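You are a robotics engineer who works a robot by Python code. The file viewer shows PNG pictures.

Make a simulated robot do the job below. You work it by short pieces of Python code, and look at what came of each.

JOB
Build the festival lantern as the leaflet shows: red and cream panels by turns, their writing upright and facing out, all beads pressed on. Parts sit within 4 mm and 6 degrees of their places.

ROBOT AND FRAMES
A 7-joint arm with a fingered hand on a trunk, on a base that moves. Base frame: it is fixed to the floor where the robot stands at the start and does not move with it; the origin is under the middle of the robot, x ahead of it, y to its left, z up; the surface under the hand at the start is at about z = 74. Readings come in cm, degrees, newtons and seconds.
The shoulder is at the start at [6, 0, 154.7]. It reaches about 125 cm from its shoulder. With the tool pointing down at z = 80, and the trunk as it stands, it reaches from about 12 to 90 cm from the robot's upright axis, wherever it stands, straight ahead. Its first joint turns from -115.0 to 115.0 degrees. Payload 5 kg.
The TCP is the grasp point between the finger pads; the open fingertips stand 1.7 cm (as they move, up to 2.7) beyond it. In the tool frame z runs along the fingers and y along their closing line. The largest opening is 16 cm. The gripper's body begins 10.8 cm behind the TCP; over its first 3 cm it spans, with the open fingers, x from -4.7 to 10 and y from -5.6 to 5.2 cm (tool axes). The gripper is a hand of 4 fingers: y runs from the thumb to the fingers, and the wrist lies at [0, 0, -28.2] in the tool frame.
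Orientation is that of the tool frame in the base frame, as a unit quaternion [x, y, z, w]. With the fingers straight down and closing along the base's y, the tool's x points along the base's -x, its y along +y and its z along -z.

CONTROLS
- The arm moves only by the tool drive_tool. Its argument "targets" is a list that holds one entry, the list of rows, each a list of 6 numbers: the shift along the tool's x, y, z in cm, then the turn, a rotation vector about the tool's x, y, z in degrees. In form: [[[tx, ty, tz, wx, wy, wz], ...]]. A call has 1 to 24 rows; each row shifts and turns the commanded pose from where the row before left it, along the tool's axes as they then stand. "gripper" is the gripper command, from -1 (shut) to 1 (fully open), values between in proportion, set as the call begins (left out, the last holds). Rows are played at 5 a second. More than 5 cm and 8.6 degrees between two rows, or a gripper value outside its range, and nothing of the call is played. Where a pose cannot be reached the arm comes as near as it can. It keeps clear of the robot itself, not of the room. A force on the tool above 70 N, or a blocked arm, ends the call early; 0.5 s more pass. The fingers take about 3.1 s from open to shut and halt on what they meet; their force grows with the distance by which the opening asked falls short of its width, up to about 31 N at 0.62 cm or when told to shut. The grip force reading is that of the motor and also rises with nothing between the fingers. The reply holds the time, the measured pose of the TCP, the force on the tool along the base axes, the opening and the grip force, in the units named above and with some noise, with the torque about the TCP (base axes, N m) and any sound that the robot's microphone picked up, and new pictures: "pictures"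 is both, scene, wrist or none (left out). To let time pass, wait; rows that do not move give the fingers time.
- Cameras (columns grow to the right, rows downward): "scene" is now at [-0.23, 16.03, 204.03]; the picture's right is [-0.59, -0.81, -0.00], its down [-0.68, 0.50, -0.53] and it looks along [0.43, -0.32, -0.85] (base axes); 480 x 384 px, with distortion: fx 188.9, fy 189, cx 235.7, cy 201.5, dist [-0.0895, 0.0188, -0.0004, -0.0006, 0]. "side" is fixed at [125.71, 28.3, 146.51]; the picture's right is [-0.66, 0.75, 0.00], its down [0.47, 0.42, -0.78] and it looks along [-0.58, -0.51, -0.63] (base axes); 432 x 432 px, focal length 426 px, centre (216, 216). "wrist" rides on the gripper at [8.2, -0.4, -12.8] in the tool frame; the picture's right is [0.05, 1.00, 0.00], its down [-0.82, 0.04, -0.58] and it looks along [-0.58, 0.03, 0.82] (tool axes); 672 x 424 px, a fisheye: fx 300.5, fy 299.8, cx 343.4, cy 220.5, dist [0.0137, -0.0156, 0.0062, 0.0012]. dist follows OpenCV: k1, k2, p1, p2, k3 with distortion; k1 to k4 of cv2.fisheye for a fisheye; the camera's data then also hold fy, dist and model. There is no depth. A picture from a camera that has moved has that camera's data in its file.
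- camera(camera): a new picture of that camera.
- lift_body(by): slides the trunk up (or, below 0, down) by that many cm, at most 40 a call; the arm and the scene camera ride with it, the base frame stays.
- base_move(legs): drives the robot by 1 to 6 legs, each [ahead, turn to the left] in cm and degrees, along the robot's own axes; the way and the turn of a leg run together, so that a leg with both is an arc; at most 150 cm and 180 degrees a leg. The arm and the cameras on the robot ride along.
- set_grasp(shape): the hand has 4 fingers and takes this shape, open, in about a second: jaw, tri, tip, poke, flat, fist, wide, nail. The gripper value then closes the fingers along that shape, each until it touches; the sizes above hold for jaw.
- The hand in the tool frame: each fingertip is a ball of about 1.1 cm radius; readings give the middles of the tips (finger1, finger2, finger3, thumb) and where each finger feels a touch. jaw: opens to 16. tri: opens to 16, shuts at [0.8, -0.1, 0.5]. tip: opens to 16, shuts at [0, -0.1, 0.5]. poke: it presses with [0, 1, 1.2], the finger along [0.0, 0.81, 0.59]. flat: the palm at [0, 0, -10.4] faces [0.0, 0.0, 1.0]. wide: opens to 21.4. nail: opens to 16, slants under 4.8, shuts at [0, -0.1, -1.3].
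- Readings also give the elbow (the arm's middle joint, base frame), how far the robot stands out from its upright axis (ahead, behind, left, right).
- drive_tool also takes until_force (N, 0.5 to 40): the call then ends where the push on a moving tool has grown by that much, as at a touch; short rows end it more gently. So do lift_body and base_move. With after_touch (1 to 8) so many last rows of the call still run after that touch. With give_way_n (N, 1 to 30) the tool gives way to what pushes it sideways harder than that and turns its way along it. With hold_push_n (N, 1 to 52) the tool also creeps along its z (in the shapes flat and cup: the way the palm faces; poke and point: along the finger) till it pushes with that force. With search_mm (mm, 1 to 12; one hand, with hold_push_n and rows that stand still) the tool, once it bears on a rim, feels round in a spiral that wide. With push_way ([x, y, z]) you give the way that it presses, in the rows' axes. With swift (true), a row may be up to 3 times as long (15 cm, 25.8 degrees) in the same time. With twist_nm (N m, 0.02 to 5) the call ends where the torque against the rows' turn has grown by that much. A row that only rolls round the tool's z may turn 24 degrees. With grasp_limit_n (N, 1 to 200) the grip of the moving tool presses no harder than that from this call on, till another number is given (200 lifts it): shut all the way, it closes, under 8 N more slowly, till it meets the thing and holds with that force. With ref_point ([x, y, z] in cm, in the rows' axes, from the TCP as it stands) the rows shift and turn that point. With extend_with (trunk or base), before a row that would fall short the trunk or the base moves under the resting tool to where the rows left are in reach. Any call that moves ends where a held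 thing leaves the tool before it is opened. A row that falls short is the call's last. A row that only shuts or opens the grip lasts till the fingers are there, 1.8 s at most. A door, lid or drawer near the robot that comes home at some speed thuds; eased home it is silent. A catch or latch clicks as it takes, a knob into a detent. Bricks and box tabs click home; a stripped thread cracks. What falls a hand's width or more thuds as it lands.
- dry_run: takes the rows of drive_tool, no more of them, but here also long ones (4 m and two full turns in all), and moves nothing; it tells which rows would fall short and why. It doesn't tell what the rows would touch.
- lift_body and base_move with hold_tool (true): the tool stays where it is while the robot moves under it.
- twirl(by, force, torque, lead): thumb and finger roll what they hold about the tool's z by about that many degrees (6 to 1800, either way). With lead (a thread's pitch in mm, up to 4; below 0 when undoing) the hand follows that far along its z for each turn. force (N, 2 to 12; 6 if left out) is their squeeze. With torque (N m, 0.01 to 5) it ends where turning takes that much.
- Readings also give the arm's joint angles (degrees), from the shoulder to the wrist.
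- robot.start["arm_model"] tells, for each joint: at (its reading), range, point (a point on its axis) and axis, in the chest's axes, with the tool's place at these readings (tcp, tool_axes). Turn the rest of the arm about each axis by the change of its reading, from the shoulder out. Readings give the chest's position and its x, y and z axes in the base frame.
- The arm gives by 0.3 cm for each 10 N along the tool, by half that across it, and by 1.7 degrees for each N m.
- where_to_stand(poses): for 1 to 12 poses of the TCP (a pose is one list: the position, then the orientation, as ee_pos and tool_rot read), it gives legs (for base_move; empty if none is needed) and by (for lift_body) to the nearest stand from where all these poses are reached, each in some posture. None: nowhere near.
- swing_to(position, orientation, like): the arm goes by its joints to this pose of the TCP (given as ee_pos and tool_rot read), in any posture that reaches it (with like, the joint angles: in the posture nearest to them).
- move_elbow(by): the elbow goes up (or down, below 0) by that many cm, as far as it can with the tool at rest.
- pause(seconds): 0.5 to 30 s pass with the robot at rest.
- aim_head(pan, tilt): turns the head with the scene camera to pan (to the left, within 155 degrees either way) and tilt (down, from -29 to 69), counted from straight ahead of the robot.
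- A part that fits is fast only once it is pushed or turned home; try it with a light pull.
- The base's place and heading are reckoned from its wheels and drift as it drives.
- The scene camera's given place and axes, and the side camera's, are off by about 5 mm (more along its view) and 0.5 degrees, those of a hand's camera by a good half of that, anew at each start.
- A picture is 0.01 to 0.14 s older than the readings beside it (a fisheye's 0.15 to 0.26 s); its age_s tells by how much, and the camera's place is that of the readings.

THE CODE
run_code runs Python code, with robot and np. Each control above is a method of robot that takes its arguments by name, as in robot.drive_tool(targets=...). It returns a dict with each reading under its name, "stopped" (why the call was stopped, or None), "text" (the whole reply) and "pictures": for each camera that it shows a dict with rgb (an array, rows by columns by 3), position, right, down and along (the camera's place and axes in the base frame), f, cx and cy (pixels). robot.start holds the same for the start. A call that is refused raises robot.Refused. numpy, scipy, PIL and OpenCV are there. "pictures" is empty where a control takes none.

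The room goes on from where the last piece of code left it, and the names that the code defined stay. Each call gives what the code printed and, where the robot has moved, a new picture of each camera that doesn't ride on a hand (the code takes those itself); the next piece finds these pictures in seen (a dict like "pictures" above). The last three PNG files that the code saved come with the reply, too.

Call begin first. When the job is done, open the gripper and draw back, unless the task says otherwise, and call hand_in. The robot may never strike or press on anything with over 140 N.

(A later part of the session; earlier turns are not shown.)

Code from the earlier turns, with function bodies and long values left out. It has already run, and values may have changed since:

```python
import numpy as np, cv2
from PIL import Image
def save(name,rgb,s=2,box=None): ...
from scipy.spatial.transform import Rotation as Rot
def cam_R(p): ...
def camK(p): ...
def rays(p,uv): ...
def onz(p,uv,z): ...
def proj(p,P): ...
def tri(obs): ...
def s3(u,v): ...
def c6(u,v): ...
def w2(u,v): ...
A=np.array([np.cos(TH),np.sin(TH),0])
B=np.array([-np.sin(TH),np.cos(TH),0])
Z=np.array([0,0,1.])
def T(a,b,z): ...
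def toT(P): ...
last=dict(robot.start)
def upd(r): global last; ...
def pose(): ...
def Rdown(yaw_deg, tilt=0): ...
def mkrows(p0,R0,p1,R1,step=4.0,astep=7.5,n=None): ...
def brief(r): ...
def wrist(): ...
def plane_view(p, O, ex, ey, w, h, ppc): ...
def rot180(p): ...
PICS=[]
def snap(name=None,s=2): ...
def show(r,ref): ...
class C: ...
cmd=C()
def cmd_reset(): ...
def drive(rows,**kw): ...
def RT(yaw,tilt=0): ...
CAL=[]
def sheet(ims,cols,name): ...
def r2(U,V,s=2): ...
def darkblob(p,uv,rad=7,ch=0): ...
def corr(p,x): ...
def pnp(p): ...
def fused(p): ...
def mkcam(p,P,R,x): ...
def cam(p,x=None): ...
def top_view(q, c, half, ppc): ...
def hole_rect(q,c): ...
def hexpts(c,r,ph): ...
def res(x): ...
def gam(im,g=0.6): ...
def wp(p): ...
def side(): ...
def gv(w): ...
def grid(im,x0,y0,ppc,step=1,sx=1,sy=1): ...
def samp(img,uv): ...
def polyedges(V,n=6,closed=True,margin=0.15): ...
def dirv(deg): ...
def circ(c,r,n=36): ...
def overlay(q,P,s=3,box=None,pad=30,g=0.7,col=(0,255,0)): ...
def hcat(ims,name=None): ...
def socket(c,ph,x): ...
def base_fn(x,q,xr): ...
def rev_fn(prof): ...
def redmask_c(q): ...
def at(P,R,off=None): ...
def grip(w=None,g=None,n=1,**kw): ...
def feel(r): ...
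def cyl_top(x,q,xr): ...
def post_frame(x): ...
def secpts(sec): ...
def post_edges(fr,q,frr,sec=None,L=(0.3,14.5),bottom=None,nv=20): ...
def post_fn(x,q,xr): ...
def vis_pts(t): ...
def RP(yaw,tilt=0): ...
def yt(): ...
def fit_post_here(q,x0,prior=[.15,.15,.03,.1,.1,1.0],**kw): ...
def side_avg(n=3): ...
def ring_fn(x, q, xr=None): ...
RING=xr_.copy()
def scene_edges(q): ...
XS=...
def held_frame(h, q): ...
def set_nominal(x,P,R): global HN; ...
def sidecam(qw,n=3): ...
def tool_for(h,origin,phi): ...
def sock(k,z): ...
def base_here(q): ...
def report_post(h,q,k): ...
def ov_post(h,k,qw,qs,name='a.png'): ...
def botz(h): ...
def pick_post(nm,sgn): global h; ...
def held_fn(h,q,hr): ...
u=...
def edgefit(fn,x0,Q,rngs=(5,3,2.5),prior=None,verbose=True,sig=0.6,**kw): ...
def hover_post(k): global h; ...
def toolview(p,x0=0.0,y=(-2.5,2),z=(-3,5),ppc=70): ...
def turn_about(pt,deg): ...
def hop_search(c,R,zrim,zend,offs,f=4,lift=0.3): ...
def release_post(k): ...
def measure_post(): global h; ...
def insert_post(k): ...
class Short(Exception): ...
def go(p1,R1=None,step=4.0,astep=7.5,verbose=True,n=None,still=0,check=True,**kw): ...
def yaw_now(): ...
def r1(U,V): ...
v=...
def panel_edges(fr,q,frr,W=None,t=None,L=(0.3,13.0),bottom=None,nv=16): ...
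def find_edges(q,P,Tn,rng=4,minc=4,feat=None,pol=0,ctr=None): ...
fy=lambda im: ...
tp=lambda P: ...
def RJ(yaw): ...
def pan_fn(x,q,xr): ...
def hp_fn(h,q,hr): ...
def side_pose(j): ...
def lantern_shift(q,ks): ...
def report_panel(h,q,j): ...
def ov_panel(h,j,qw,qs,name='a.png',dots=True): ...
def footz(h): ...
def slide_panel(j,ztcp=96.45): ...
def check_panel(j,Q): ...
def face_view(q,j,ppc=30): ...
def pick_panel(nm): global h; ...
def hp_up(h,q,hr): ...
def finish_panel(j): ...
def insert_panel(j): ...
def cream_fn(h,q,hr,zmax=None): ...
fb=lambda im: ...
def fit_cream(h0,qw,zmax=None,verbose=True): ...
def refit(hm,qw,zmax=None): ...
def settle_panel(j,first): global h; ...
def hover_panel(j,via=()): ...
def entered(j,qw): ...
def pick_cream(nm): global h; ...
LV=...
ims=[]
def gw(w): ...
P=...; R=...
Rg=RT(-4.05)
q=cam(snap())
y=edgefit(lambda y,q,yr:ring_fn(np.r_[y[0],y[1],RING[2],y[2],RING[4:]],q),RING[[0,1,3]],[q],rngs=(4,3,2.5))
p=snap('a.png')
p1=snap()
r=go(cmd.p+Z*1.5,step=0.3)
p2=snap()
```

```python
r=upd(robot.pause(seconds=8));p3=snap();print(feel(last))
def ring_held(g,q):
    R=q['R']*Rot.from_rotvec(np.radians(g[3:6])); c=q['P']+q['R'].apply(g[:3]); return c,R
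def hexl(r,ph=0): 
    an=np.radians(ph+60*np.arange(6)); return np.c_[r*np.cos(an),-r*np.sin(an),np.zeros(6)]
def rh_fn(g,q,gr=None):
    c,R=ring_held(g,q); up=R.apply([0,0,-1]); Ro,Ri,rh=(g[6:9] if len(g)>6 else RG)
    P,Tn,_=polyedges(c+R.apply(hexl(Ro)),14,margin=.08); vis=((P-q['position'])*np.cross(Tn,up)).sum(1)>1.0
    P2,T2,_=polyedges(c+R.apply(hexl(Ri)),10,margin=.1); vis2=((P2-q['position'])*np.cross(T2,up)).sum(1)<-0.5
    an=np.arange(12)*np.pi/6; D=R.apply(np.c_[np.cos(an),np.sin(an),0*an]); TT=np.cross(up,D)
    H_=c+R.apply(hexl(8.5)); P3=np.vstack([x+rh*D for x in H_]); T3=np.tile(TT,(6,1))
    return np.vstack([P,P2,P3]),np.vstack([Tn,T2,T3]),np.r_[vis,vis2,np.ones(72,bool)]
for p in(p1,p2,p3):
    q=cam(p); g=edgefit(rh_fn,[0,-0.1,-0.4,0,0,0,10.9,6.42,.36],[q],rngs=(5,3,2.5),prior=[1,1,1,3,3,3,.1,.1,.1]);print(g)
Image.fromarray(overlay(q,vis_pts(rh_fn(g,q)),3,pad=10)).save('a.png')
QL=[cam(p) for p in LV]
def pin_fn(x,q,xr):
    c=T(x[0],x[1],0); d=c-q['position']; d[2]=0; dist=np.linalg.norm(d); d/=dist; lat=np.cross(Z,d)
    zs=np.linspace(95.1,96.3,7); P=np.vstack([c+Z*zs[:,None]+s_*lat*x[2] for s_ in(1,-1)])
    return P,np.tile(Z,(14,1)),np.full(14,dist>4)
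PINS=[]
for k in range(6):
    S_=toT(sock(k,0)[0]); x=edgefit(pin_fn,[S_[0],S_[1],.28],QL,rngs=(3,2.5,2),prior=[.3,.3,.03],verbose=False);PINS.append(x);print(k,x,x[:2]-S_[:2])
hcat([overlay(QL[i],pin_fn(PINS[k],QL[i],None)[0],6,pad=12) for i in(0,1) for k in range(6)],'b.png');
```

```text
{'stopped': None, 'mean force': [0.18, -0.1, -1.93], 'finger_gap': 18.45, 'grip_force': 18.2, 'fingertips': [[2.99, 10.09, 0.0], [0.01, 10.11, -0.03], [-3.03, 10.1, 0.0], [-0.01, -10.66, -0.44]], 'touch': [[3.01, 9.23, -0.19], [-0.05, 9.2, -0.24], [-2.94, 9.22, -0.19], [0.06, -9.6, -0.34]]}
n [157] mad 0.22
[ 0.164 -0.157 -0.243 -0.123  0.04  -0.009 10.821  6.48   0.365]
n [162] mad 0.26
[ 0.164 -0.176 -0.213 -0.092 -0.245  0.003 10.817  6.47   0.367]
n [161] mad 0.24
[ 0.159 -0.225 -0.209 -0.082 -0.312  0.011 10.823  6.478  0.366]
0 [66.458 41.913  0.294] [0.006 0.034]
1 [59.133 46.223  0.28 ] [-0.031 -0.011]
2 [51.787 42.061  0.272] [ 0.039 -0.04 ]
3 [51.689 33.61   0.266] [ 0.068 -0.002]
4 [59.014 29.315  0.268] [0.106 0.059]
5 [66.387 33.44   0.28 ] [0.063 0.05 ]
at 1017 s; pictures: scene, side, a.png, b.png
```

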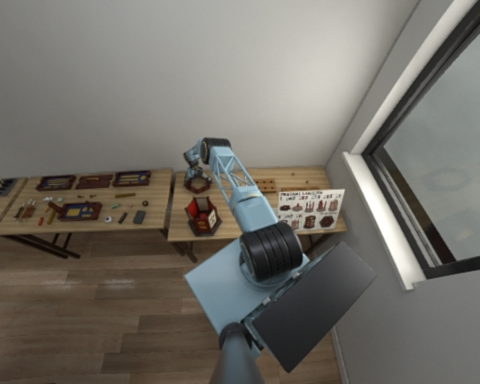

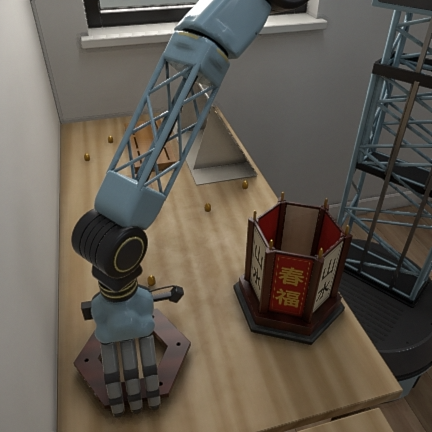

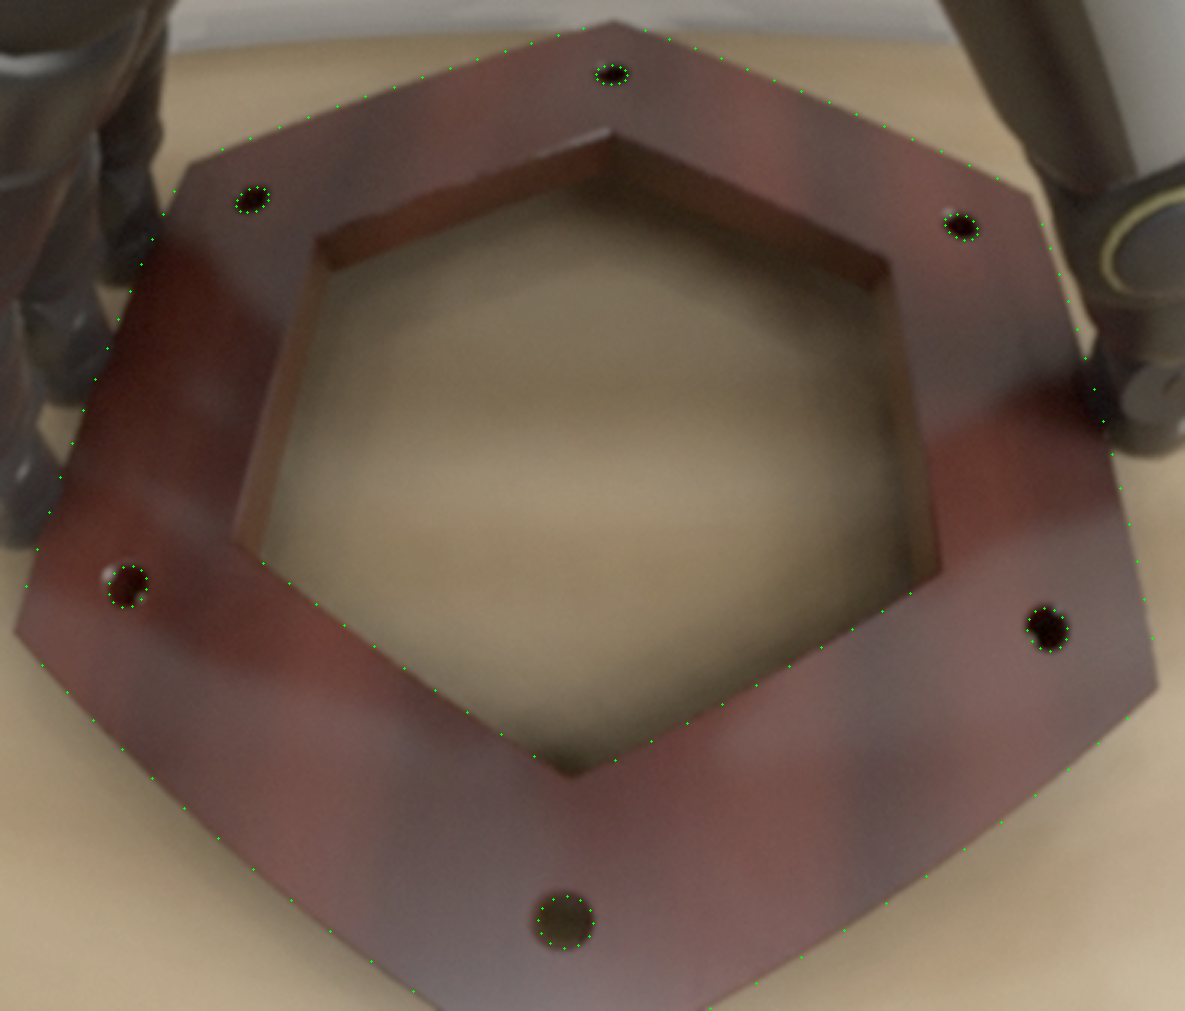

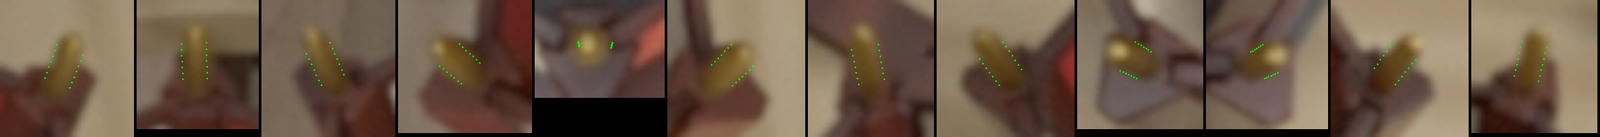

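```python
RG=g[6:9].copy(); g=g[:6].copy()
PC=T(59.08,37.76,0); PPH=29.35
def ring_target(g,ztop):
    R=RT(PPH)*Rot.from_rotvec(np.radians(g[3:6])).inv(); return PC+Z*ztop-R.apply(g[:3]),R
r=go(T(88,43,102),Rg,step=2.0)
P,R=ring_target(g,102); r=go(P,R,step=2.0,astep=4)
P,R=ring_target(g,98.6); r=go(P,R,step=0.8,until_force=4)
def ring_check():
    global g
    q=cam(snap()); g=edgefit(rh_fn,g,[q],rngs=(4,3,2.5),prior=[.3,.3,.3,1,1,1])
    c,Rr=ring_held(g,q); xh=-Rr.apply([1,0,0])
    print('g',g,'centre',toT(c-PC),'phase %.2f'%np.degrees(np.arctan2(xh@B,xh@A)),'tilt',np.degrees(toT(Rr.apply([0,0,-1]))[:2]),last['mean force'],last['finger_gap'])
    return q,c
q,c=ring_check()
pins=np.vstack([circ(T(x[0],x[1],96.5),0.28,12)[0] for x in PINS])
near=T(PINS[3][0],PINS[3][1],96.5);u,v=proj(q,near)[0].astype(int)
hcat([overlay(q,pins,2,box=(100,0,580,360)),overlay(q,pins,14,box=(u-22,max(v-22,0),u+22,v+22),g=.5)],'a.png');
```

```text
T[89.264 43.116 95.18 ] F[-0.6, 0.4, -0.5] gap 15.39 grip 0.0 errT[ 1.264  0.116 -6.82 ] ang 0.29 j[19 70 18 73 -26 40 -46] STOP stopped in row 12: the held thing left the tool; the commanded pose is
Traceback (most recent call last):
  File "code77", line 6, in <module>
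    r=go(T(88,43,102),Rg,step=2.0)
  File "code51", line 15, in go
    if check and (bad or (r['stopped'] and 'until_force' not in kw)): raise Short('fell short')
                                                                      ^^^^^^^^^^^^^^^^^^^^^^^^^
Short: fell short
at 1020 s; pictures: scene, side
```

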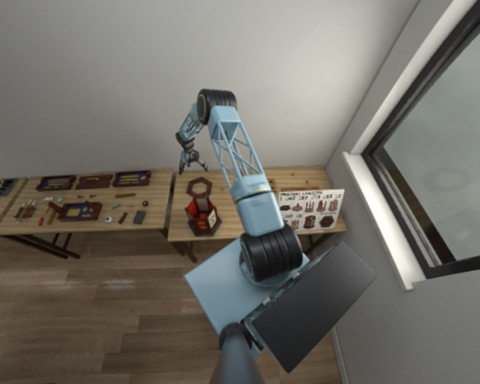

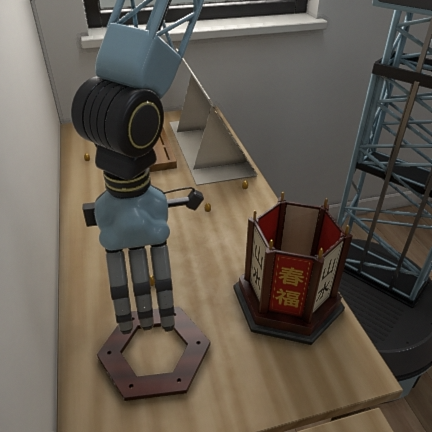

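```python
print(last['stopped']);print([l for l in last['text'].split('\n') if not any(l.startswith(k) for k in('t:','ee_','tool','wrist','joint','elbow','trunk','robot','stands','chest','head'))])
r=grip(g=1,n=5)
p=snap('a.png');print(feel(last))
```

```text
stopped in row 12: the held thing left the tool; the commanded pose is now the measured one
['finger_gap: 15.39', 'grip_force: 0.0', 'shape: wide', 'fingertips: [[3.02, 9.08, 0.64], [0.07, 8.3, 0.68], [-2.97, 8.3, 0.69], [-0.03, -9.16, 0.36]]', 'stopped in row 12: the held thing left the tool; the commanded pose is now the measured one']
{'stopped': None, 'mean force': [0.03, 0.16, 0.06], 'finger_gap': 21.28, 'grip_force': 0.0, 'fingertips': [[2.96, 11.75, -1.06], [-0.02, 11.77, -1.07], [-2.97, 11.77, -1.14], [-0.03, -11.97, -1.61]]}
at 1025 s; pictures: scene, side, a.png
```

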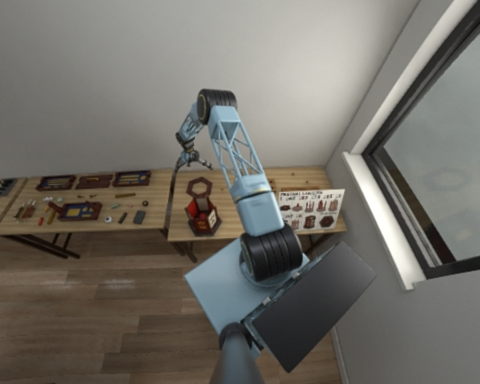

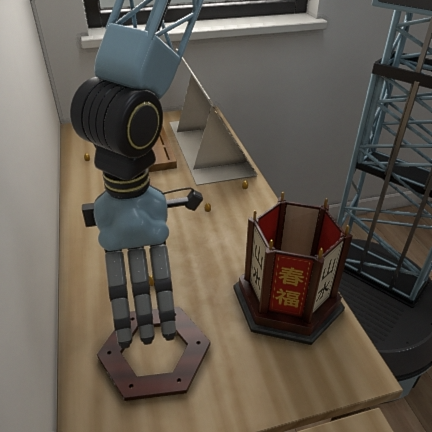

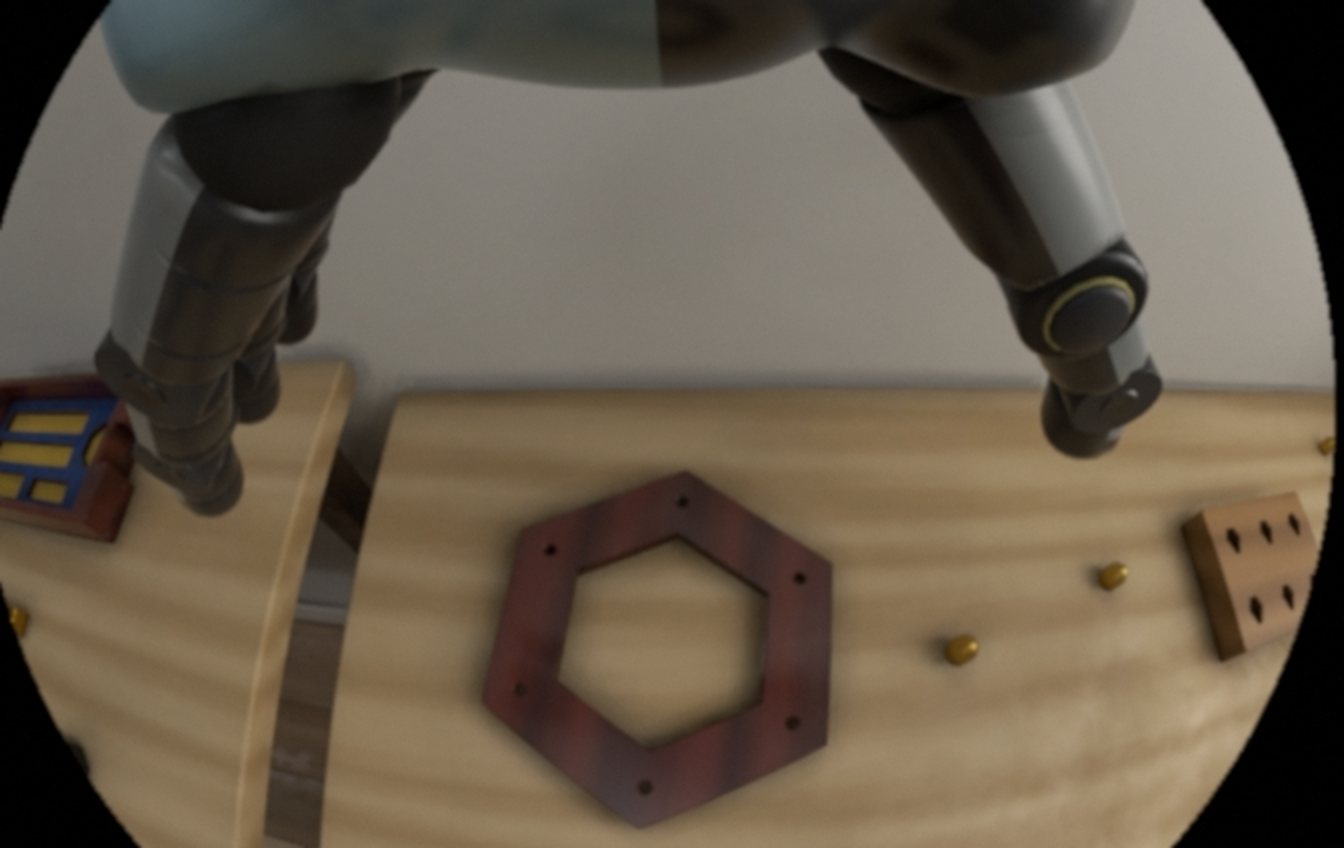

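```python
q=cam(p)
RING2=edgefit(lambda y,q,yr:ring_fn(np.r_[y[0],y[1],74.95,y[2],10.85,6.46],q),[88.5,42.6,-6],[q],rngs=(14,9,5,3,2.5));print(RING2)
go(T(80,48,110),RT(10,0),verbose=False)
r=upd(robot.set_grasp(shape='nail'))
r=go(T(78,64,124),RT(66,37))
ims=[]
for w in [4.7,3.7,1.5]:
    r=drive([[0]*6]*8,gripper=gv(w)); print(feel(r))
    sp=corr(side_avg(2),XS); P,R=pose()
    im=plane_view(sp,P+R.apply([0,-9,-5]),R.apply([0,1,0]),R.apply([0,0,1]),18,6,70)
    im=grid(gam(im),-9,-5,70)
    for t,rr in zip(r['fingertips'][1::2],(.98,1.19)): cv2.circle(im,(int((t[1]+9)*70),int((t[2]+5)*70)),int(rr*70),(255,0,0),1)
    ims.append(im)
sheet(ims,1,'a.png')
```

```text
n [78] mad 0.40
[88.85  42.469 -8.473]
T[ 77.846  64.088 124.02 ] F[-0.4, 0.2, -0.1] gap 15.99 grip 0.2 errT[-0.154  0.088  0.02 ] ang 0.33 j[28 46 43 102 -46 12 -85] 
{'stopped': None, 'mean force': [0.02, -0.11, -0.03], 'finger_gap': 4.82, 'grip_force': 0.0, 'fingertips': [[2.99, 12.5, -1.55], [-0.01, 3.4, -1.21], [-3.04, 12.52, -1.55], [-0.05, -3.56, -1.4]]}
{'stopped': None, 'mean force': [0.19, 0.13, 0.3], 'finger_gap': 3.66, 'grip_force': 0.0, 'fingertips': [[3.06, 12.3, -1.3], [0.0, 2.89, -1.15], [-3.04, 12.52, -1.55], [-0.05, -3.14, -1.47]]}
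{'stopped': None, 'mean force': [-0.08, 0.06, 0.2], 'finger_gap': 1.44, 'grip_force': 0.1, 'fingertips': [[2.97, 12.39, -1.35], [0.02, 1.85, -1.22], [-3.0, 12.41, -1.54], [-0.06, -2.05, -1.42]]}
at 1039 s; pictures: scene, side, a.png
```

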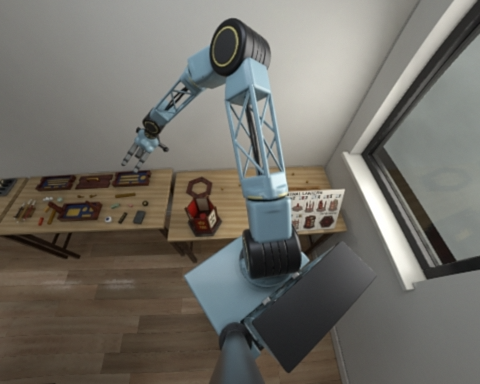

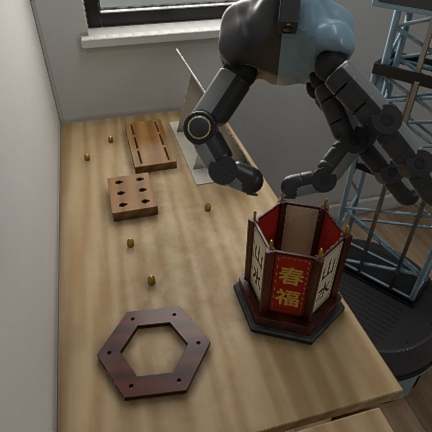

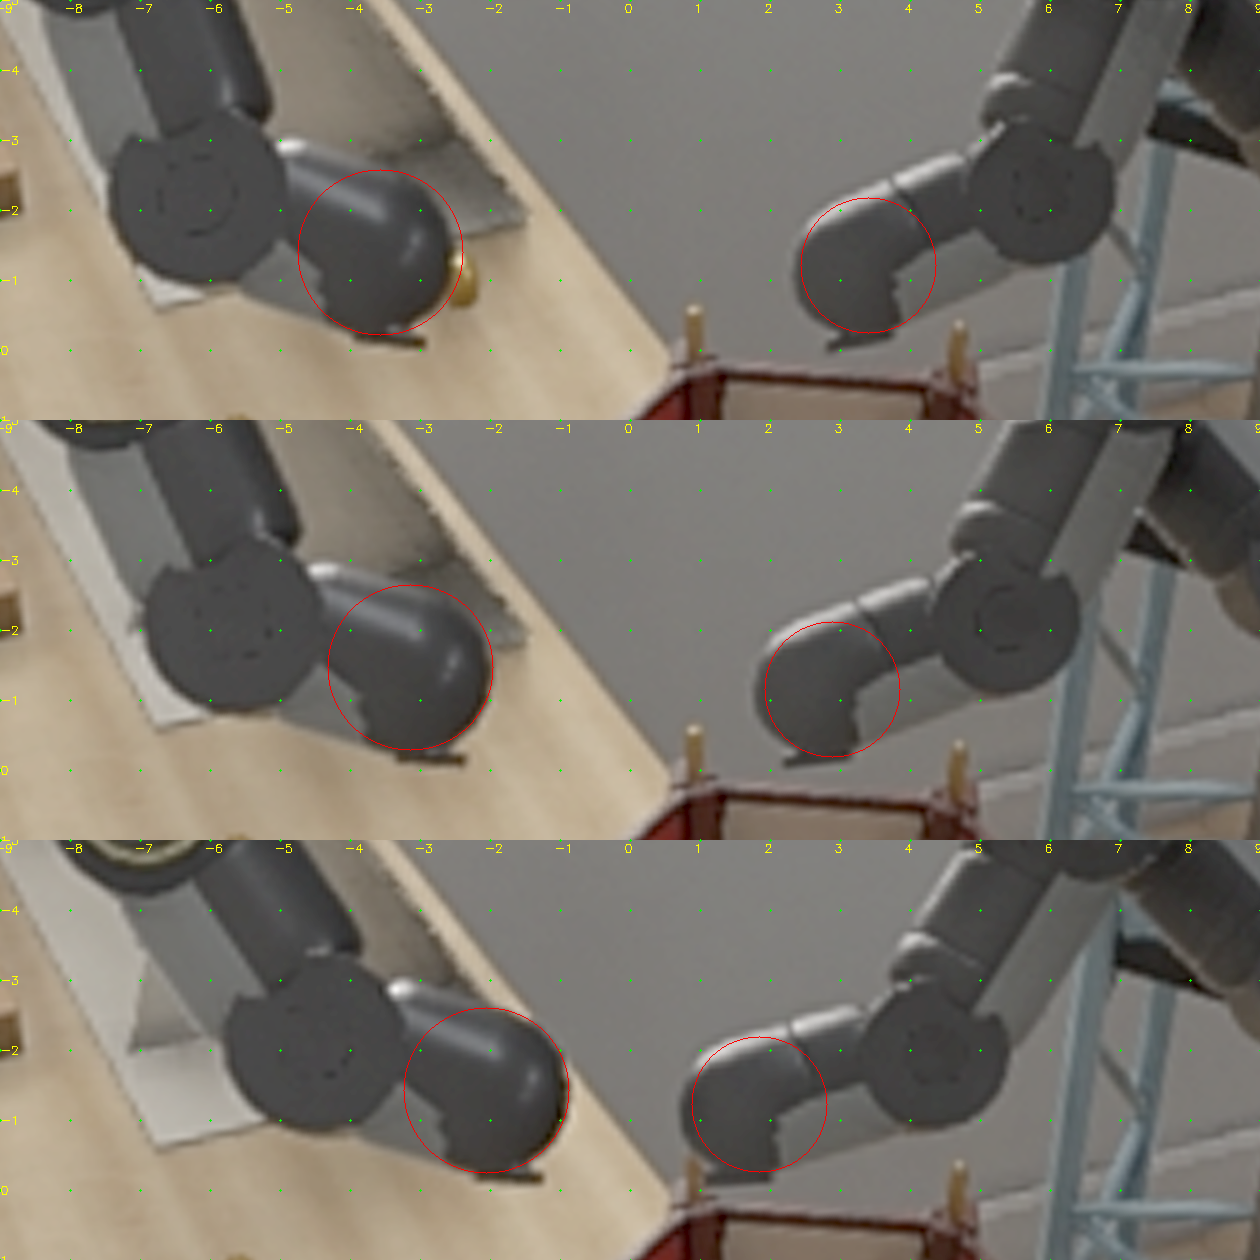

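```python
r=go(T(84,58,108),RT(30,0),gripper=1,verbose=False)
r=upd(robot.set_grasp(shape='wide'))
GV=[]
r=go(T(88,63,90),RT(0,-10));GV.append(snap())
r=go(T(86,54,88),RT(80,0));GV.append(snap())
r=go(T(86,55,100),RT(0,0),verbose=False)
QG=[cam(p) for p in GV]+[cam(CAL[4])]
hcat([grid(gam(top_view(q,T(88,62,73.95),10,26),.7),72,98,26,2,-1,-1) for q in QG],'a.png');
save('b.png',rot180(GV[1]),1.5)
```

```text
T[87.84  63.179 89.9  ] F[0.5, 0.2, -0.4] gap 21.36 grip 0.0 errT[-0.16   0.179 -0.1  ] ang 0.26 j[1 99 21 15 -16 76 -54] 
T[86.013 54.046 87.96 ] F[-0.3, -0.4, 0.0] gap 21.36 grip 0.1 errT[ 0.013  0.046 -0.04 ] ang 0.37 j[13 81 24 62 -37 44 -118]
at 1050 s; pictures: scene, side, a.png, b.png
```

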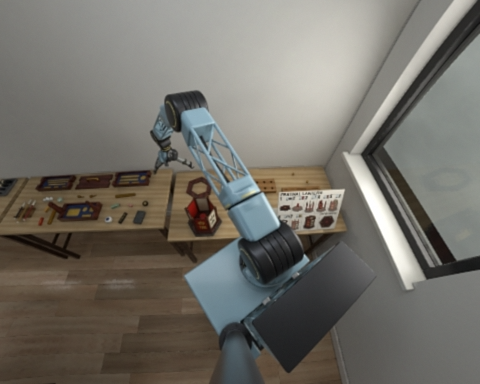

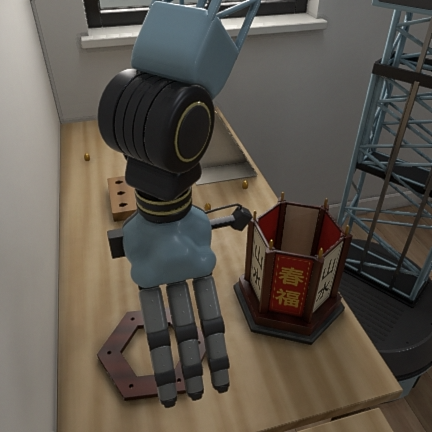

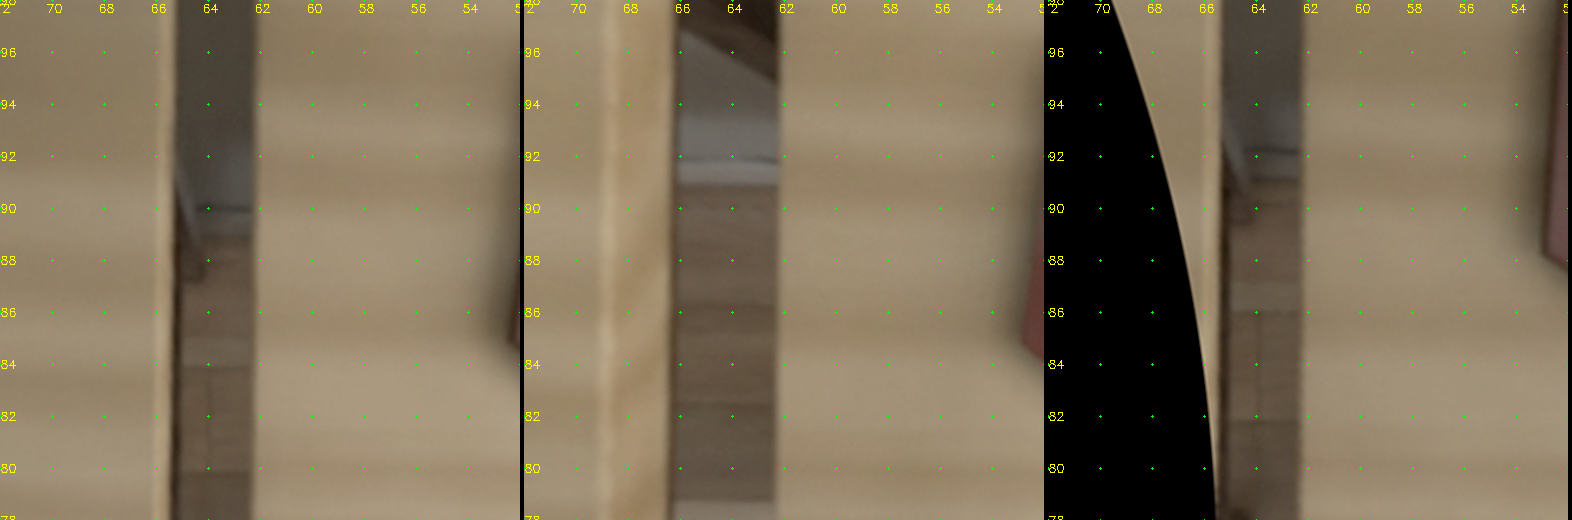

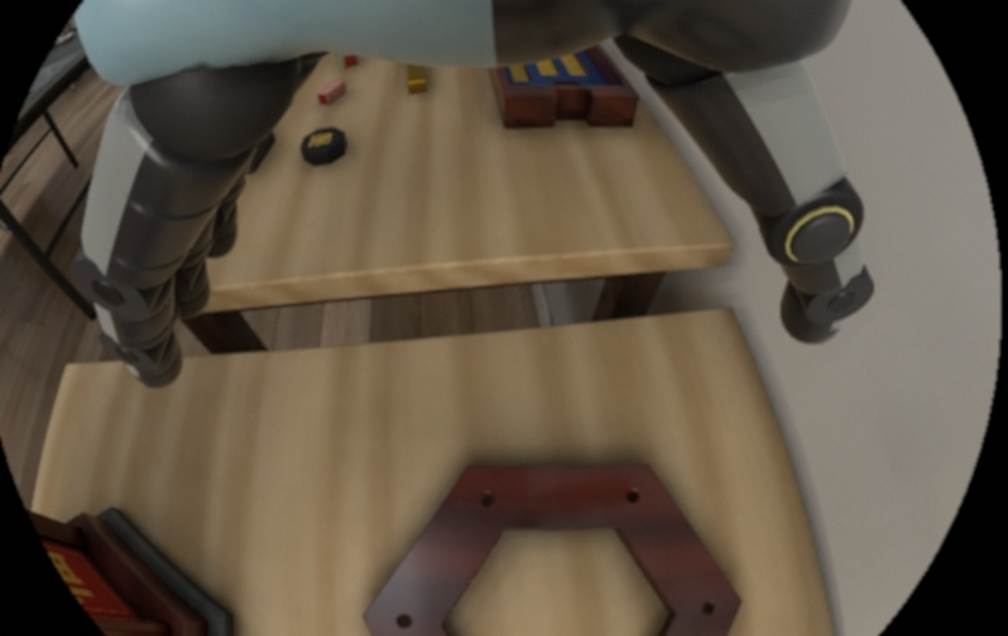

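```python
r=go(T(86,44,104),RT(-90,0),verbose=False,gripper=gw(20.2))
Rg=RT(-188.47)
r=go(T(87,43,100),Rg)
OFFR=np.array([0,-0.1,0])
r=go(at(T(88.85,42.47,80),Rg,OFFR),Rg,step=3)
q=cam(snap())
y=edgefit(lambda y,q,yr:ring_fn(np.r_[y[0],y[1],74.95,y[2],10.85,6.46],q),RING2,[q],rngs=(4,3,2.5));print(y,toT(q['P']))
c=T(*(0.5*(y[:2]+RING2[:2])),0)
r=go(at(c+Z*74.8,Rg,OFFR),Rg,step=0.8,until_force=4)
r=grip(g=-1,n=6,grasp_limit_n=8);print(feel(r))
if all(t is not None for t in r['touch'][1::2]):
    Rg2=RT(-180.7)
    r=go(at(T(88,51.5,74.8),Rg2,np.array([0,-0.15,0])),Rg2,step=0.6,astep=1,until_force=6)
    p=snap('a.png',1.5);print(feel(last))
```

```text
T[87.109 42.996 99.9  ] F[0.4, 0.3, 0.4] gap 20.19 grip 0.0 errT[ 0.109 -0.004 -0.1  ] ang 0.39 j[-10 67 -29 79 39 44 98] 
T[89.084 42.265 80.01 ] F[0.2, 0.2, 0.4] gap 20.19 grip 0.0 errT[ 0.249 -0.107  0.01 ] ang 0.34 j[-4 87 -25 62 41 39 100] 
n [81] mad 0.90
[88.796 42.407 -8.418] [89.195 42.27  79.982]
T[89.022 42.51  74.81 ] F[0.2, -0.1, 0.4] gap 20.19 grip 0.0 errT[0.214 0.171 0.01 ] ang 0.43 j[-4 93 -26 55 43 39 101] 
{'stopped': None, 'mean force': [-0.18, -0.53, 1.13], 'finger_gap': 18.55, 'grip_force': 8.0, 'fingertips': [[3.02, 10.32, -0.12], [-0.05, 10.33, -0.07], [-3.05, 10.25, -0.24], [-0.01, -10.55, -0.45]], 'touch': [[2.99, 9.31, -0.17], [0.09, 9.44, -0.09], [-2.96, 9.47, -0.25], [0.08, -9.37, -0.31]]}
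T[88.292 48.144 74.98 ] F[-0.4, 0.5, 4.0] gap 18.18 grip 8.2 errT[ 0.293 -3.206  0.18 ] ang 2.74 j[-7 95 -26 49 41 42 103] STOP stopped in row 12: the force on the tool changed by as much as was ask
{'stopped': None, 'mean force': [0.35, 1.07, 4.88], 'finger_gap': 18.12, 'grip_force': 7.8, 'fingertips': [[2.97, 10.19, 0.0], [0.02, 10.2, -0.11], [-2.96, 10.22, -0.1], [0.0, -10.53, -0.38]], 'touch': [[3.01, 9.4, -0.06], [-0.02, 9.31, -0.15], [-3.01, 9.34, -0.22], [0.07, -9.47, -0.28]]}
at 1066 s; pictures: scene, side, a.png
```

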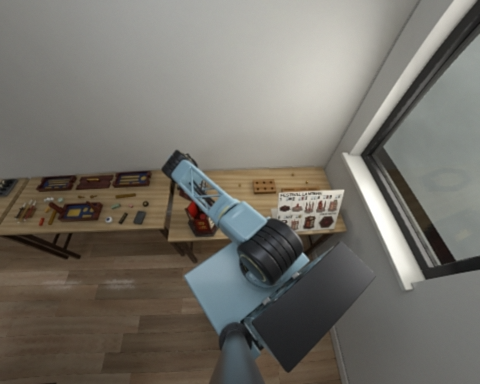

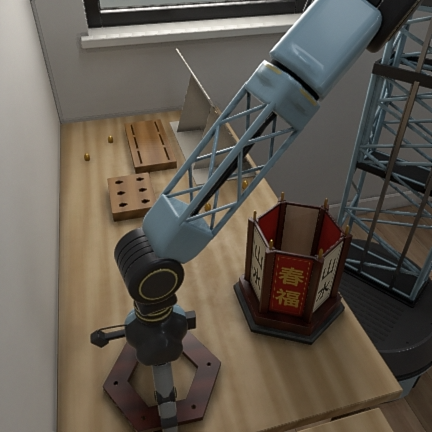

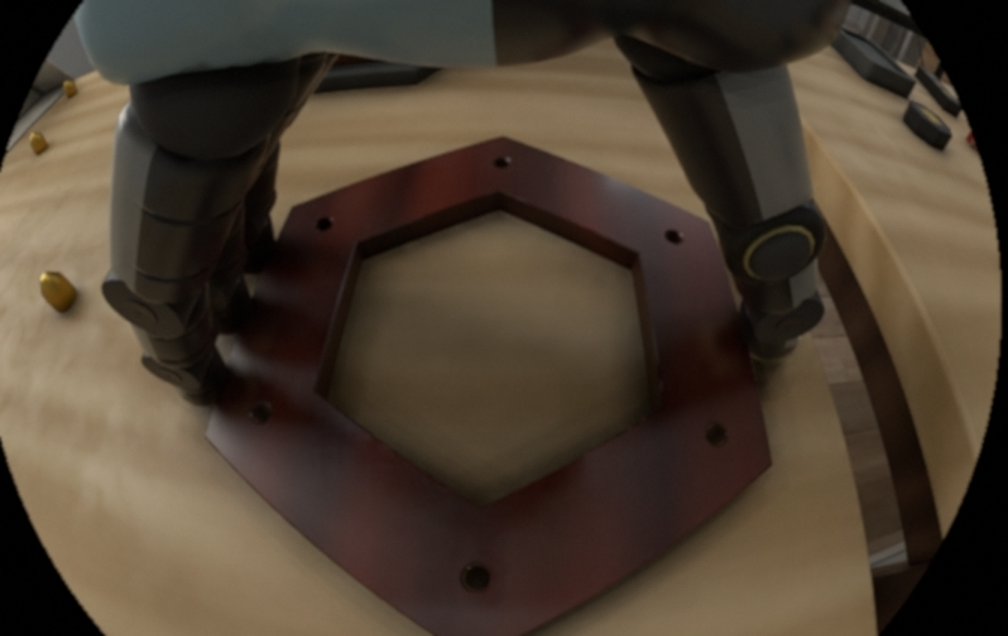

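```python
RG=np.array([10.82,6.475,0.366])
r=go(cmd.p+Z*0.4,step=0.2)
OFFR=np.array([0.1,-0.15,0])
r=go(at(T(88,52.75,75.35),Rg2,OFFR),Rg2,step=0.6,astep=1,until_force=6)
r=go(cmd.p-Z*0.5,step=0.15,until_force=4)
q=cam(snap());print(feel(last))
g=edgefit(rh_fn,[0.1,-0.15,-0.2,0,0,0],[q],rngs=(6,4,3,2.5),prior=[.5,.5,.5,2,2,2]);c,Rr=ring_held(g,q);print(g,toT(c))
Image.fromarray(grid(gam(top_view(q,T(88,62,73.95),8,50),.7),70,96,50,1,-1,-1)).save('a.png')
```

```text
T[88.257 48.05  75.08 ] F[0.4, 1.2, -0.7] gap 18.12 grip 8.1 errT[-0.035 -0.094 -0.3  ] ang 0.38 j[-7 95 -26 50 40 42 102] 
T[87.786 52.628 75.27 ] F[-1.6, -0.2, 1.5] gap 18.08 grip 8.1 errT[-0.112  0.027 -0.08 ] ang 0.32 j[-8 97 -27 44 39 46 105] 
T[87.803 52.639 75.27 ] F[-1.0, 0.3, 2.1] gap 18.08 grip 8.3 errT[-0.05   0.027  0.452] ang 0.14 j[-8 97 -27 44 39 46 105] STOP stopped in row 4: the force on the tool changed by as much as was aske
{'stopped': None, 'mean force': [-0.35, 0.24, 1.04], 'finger_gap': 18.08, 'grip_force': 8.4, 'fingertips': [[3.06, 10.08, 0.0], [0.06, 10.11, -0.07], [-2.97, 10.16, -0.01], [0.04, -10.54, -0.27]], 'touch': [[3.07, 9.14, 0.18], [0.05, 9.2, 0.13], [-3.06, 9.12, 0.05], [-0.02, -9.56, 0.21]]}
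n [144] mad 0.29
[-0.187 -0.127  0.156 -0.213 -0.151 -0.076] [87.768 52.759 75.166]
at 1071 s; pictures: scene, side, a.png
```

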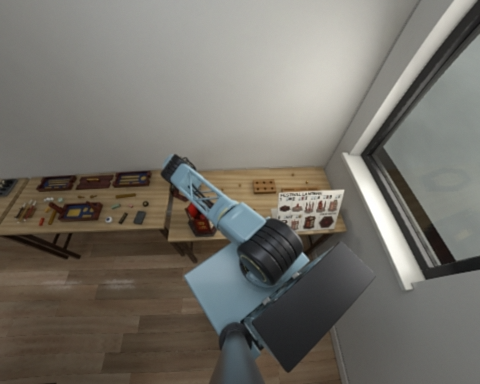

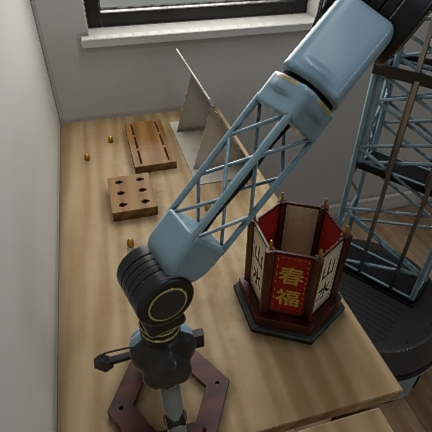

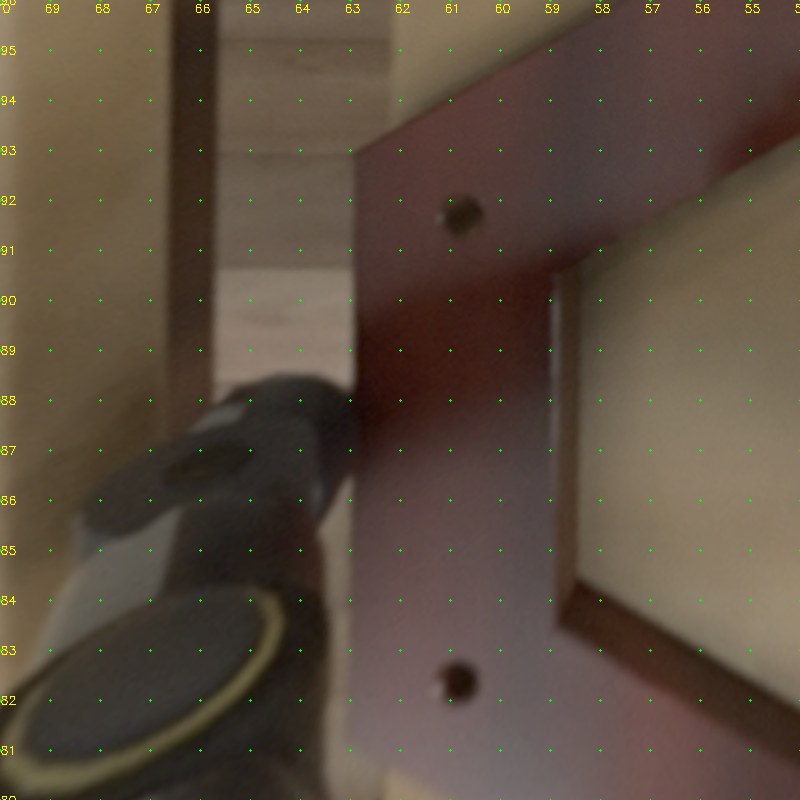

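```python
r=grip(g=gw(19.15),n=4);print(feel(r))
Rg3=RT(-180.7)*Rot.from_euler('x',-2.2,degrees=True)
r=go(T(87.8,52.72,75.1),Rg3,step=0.15,astep=0.5,until_force=4)
r=go(T(87.8,52.8,73.9),Rg3,step=0.12,until_force=3.5)
q=cam(snap());print(feel(last))
print([toT(q['P']+q['R'].apply(t)) for t in q['tips']])
```

```text
{'stopped': None, 'mean force': [0.09, 0.22, 0.47], 'finger_gap': 19.2, 'grip_force': 0.0, 'fingertips': [[2.97, 10.62, -0.39], [0.03, 10.71, -0.39], [-3.06, 10.52, -0.4], [-0.01, -10.84, -0.52]]}
T[87.804 52.675 75.14 ] F[0.5, -0.5, -0.4] gap 19.15 grip 0.0 errT[ 0.004 -0.045  0.04 ] ang 0.36 j[-9 98 -29 41 38 48 108] 
T[88.043 52.579 74.15 ] F[0.7, 0.7, 1.4] gap 19.06 grip 0.2 errT[ 0.243 -0.221  0.25 ] ang 0.51 j[-8 100 -29 38 37 49 110] STOP stopped in row 11: the force on the tool changed by as much as was ask
{'stopped': None, 'mean force': [0.18, 0.59, 1.37], 'finger_gap': 19.05, 'grip_force': 0.1, 'fingertips': [[2.95, 10.74, -0.4], [0.05, 10.62, -0.41], [-3.06, 10.52, -0.4], [-0.01, -10.84, -0.52]], 'touch': [[2.98, 10.61, 0.54], [-0.03, 10.55, 0.55], [-3.03, 10.58, 0.66], [0.03, -9.32, -1.5]]}
[array([90.958, 41.909, 74.919]), array([88.059, 42.052, 74.933]), array([84.95 , 42.177, 74.929]), array([88.167, 63.496, 74.096])]
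at 1078 s; pictures: scene, side
```

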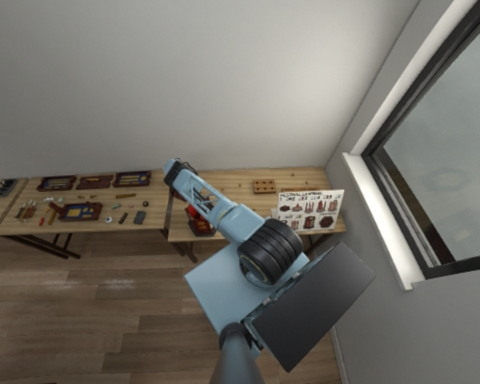

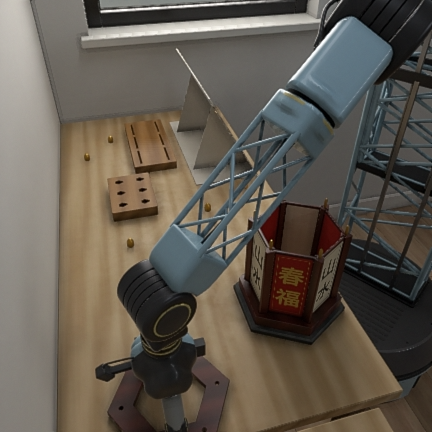

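```python
r=go(cmd.p+Z*0.2+B*0.1,step=0.2)
r=grip(g=-1,n=5,grasp_limit_n=16);print(feel(r))
def ring_state():
    global g
    q=cam(snap()); g=edgefit(rh_fn,g,[q],rngs=(7,4,3,2.5),prior=[.5,.5,.5,3,3,3],verbose=False)
    Rr=Rot.from_rotvec(np.radians(g[3:6])); dep=[Rr.inv().apply(t-g[:3])[2] for t in q['tips']]
    print('g',g,'tip centres below ring top',np.array(dep),'F',last['mean force'],'gap',last['finger_gap'],'tips y',q['tips'][:,1],'t',last['t'])
    return q
g=np.array([0,-0.1,-0.7,2.2,0,0]);q=ring_state()
r=go(cmd.p+Z*0.9,step=0.2,until_force=8);q=ring_state()
r=go(cmd.p+Z*1.0-B*0.6,step=0.3,until_force=6)
r=go(cmd.p-B*5,step=1);q=ring_state()
for i in range(3):
    go(cmd.p+T(-3,0,2),step=1.5,verbose=False);go(cmd.p+T(3,0,-2),step=1.5,verbose=False);q=ring_state()
```

```text
T[87.937 52.855 74.2  ] F[0.2, 0.4, 1.2] gap 19.17 grip 4.4 errT[-0.106  0.177 -0.15 ] ang 0.40 j[-8 100 -29 38 37 49 110] 
{'stopped': None, 'mean force': [-0.19, 0.03, 1.42], 'finger_gap': 19.16, 'grip_force': 15.4, 'fingertips': [[3.0, 10.32, -0.33], [-0.02, 10.36, -0.27], [-2.97, 10.41, -0.24], [-0.01, -10.52, -0.35]], 'touch': [[3.05, 9.44, -0.4], [0.02, 9.53, -0.39], [-2.95, 9.47, -0.37], [-0.05, -9.33, -1.22]]}
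g [-0.281  0.088 -0.814  2.462  0.126 -0.041] tip centres below ring top [0.176 0.219 0.125 0.92 ] F [0.48, 0.6, 2.03] gap 19.04 tips y [ 10.44  10.45  10.41 -10.52] t 1080.6
T[87.974 52.76  74.87 ] F[0.0, 0.0, -1.8] gap 18.92 grip 16.3 errT[-0.004 -0.026 -0.288] ang 0.36 j[-9 99 -29 40 37 49 109] 
g [-0.279  0.044 -0.696  2.803  0.93  -0.074] tip centres below ring top [ 0.06  -0.025 -0.031  0.849] F [0.2, 0.42, -2.51] gap 18.92 tips y [ 10.23  10.18  10.3  -10.58] t 1082.4
T[88.059 52.257 76.03 ] F[1.1, 0.2, -2.7] gap 18.92 grip 16.0 errT[ 0.082  0.08  -0.019] ang 0.36 j[-9 97 -28 43 38 48 108] 
T[88.045 47.119 76.03 ] F[0.1, 0.1, -1.9] gap 18.85 grip 15.9 errT[ 0.045 -0.079 -0.013] ang 0.36 j[-7 94 -26 51 38 43 101] 
g [-0.275  0.04  -0.654  3.069  1.529 -0.04 ] tip centres below ring top [ 0.005 -0.111 -0.06   0.859] F [-0.28, 0.52, -2.22] gap 18.84 tips y [ 10.23  10.18  10.3  -10.58] t 1085.6
T[87.986 47.248 76.2  ] F[0.6, 1.5, 1.7] gap 16.38 grip 16.1 errT[-0.04   0.047  0.14 ] ang 0.51 j[-7 94 -26 51 38 43 102] STOP stopped in row 3: the held thing left the tool; the commanded pose is 
Traceback (most recent call last):
  File "code84", line 15, in <module>
    go(cmd.p+T(-3,0,2),step=1.5,verbose=False);go(cmd.p+T(3,0,-2),step=1.5,verbose=False);q=ring_state()
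                                               ~~^^^^^^^^^^^^^^^^^^^^^^^^^^^^^^^^^^^^^^^^
  File "code51", line 15, in go
    if check and (bad or (r['stopped'] and 'until_force' not in kw)): raise Short('fell short')
                                                                      ^^^^^^^^^^^^^^^^^^^^^^^^^
Short: fell short
at 1088 s; pictures: scene, side
```

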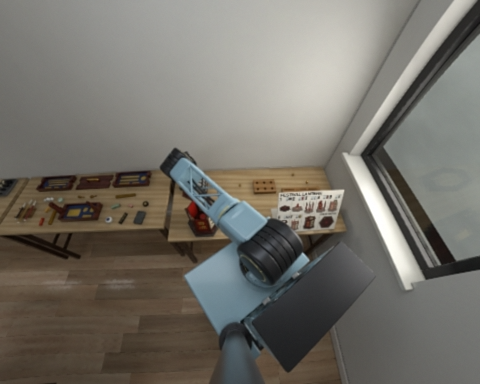

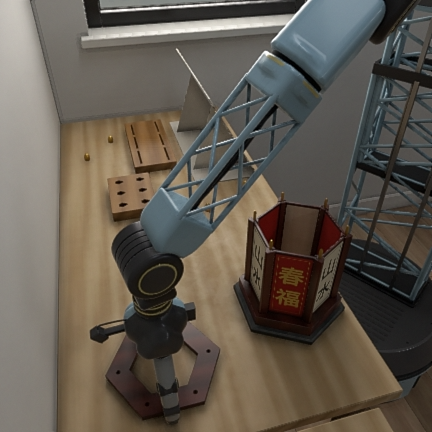

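```python
r=grip(g=gw(20.6),n=4)
r=go(cmd.p+Z*8,step=2)
GV=[snap()]
r=go(T(86,48,90),RT(-135,0),verbose=False)
r=go(T(86,52,88),RT(-90,-10));GV.append(snap('b.png',1.5))
QG=[cam(p) for p in GV]
rf=lambda y,q,yr:ring_fn(np.r_[y[0],y[1],74.95,y[2],10.85,6.46],q)
RING2=edgefit(rf,[87.9,47,-0.7],QG,rngs=(14,9,5,3,2.5));print(RING2)
# neighbour slab: top edge seen from the right (earlier views) and from above
def slab_fn(x,q,xr):
    aa=np.linspace(76,98,20); P=np.array([T(a,x[0]+x[2]*(a-88),x[1]) for a in aa]); return P,np.tile(A,(20,1)),np.ones(20,bool)
Qs=[cam(p) for p in PICS if abs(toT(p['ee'])[1]-63.1)<.5 or (abs(toT(p['ee'])[1]-54)<.3 and abs(p['ee'][2]-88)<.3)]+[cam(CAL[7]),cam(CAL[8])]
hcat([grid(gam(plane_view(q,T(80,65.3,81),A,-Z,14,8,35),.7),80,81,35,1,1,-1) for q in Qs[1:]],'a.png');
```

```text
T[88.145 47.148 84.22 ] F[-0.2, -0.1, 0.5] gap 20.57 grip 0.1 errT[ 0.159 -0.1    0.02 ] ang 0.52 j[-8 85 -26 61 37 44 99] 
T[85.893 51.987 88.15 ] F[0.3, 0.7, -0.4] gap 20.57 grip 0.0 errT[-0.107 -0.013  0.15 ] ang 0.37 j[6 76 2 70 14 31 15] 
n [68, 66] mad 0.58
[87.564 45.56  -0.965]
at 1095 s; pictures: scene, side, b.png, a.png
```

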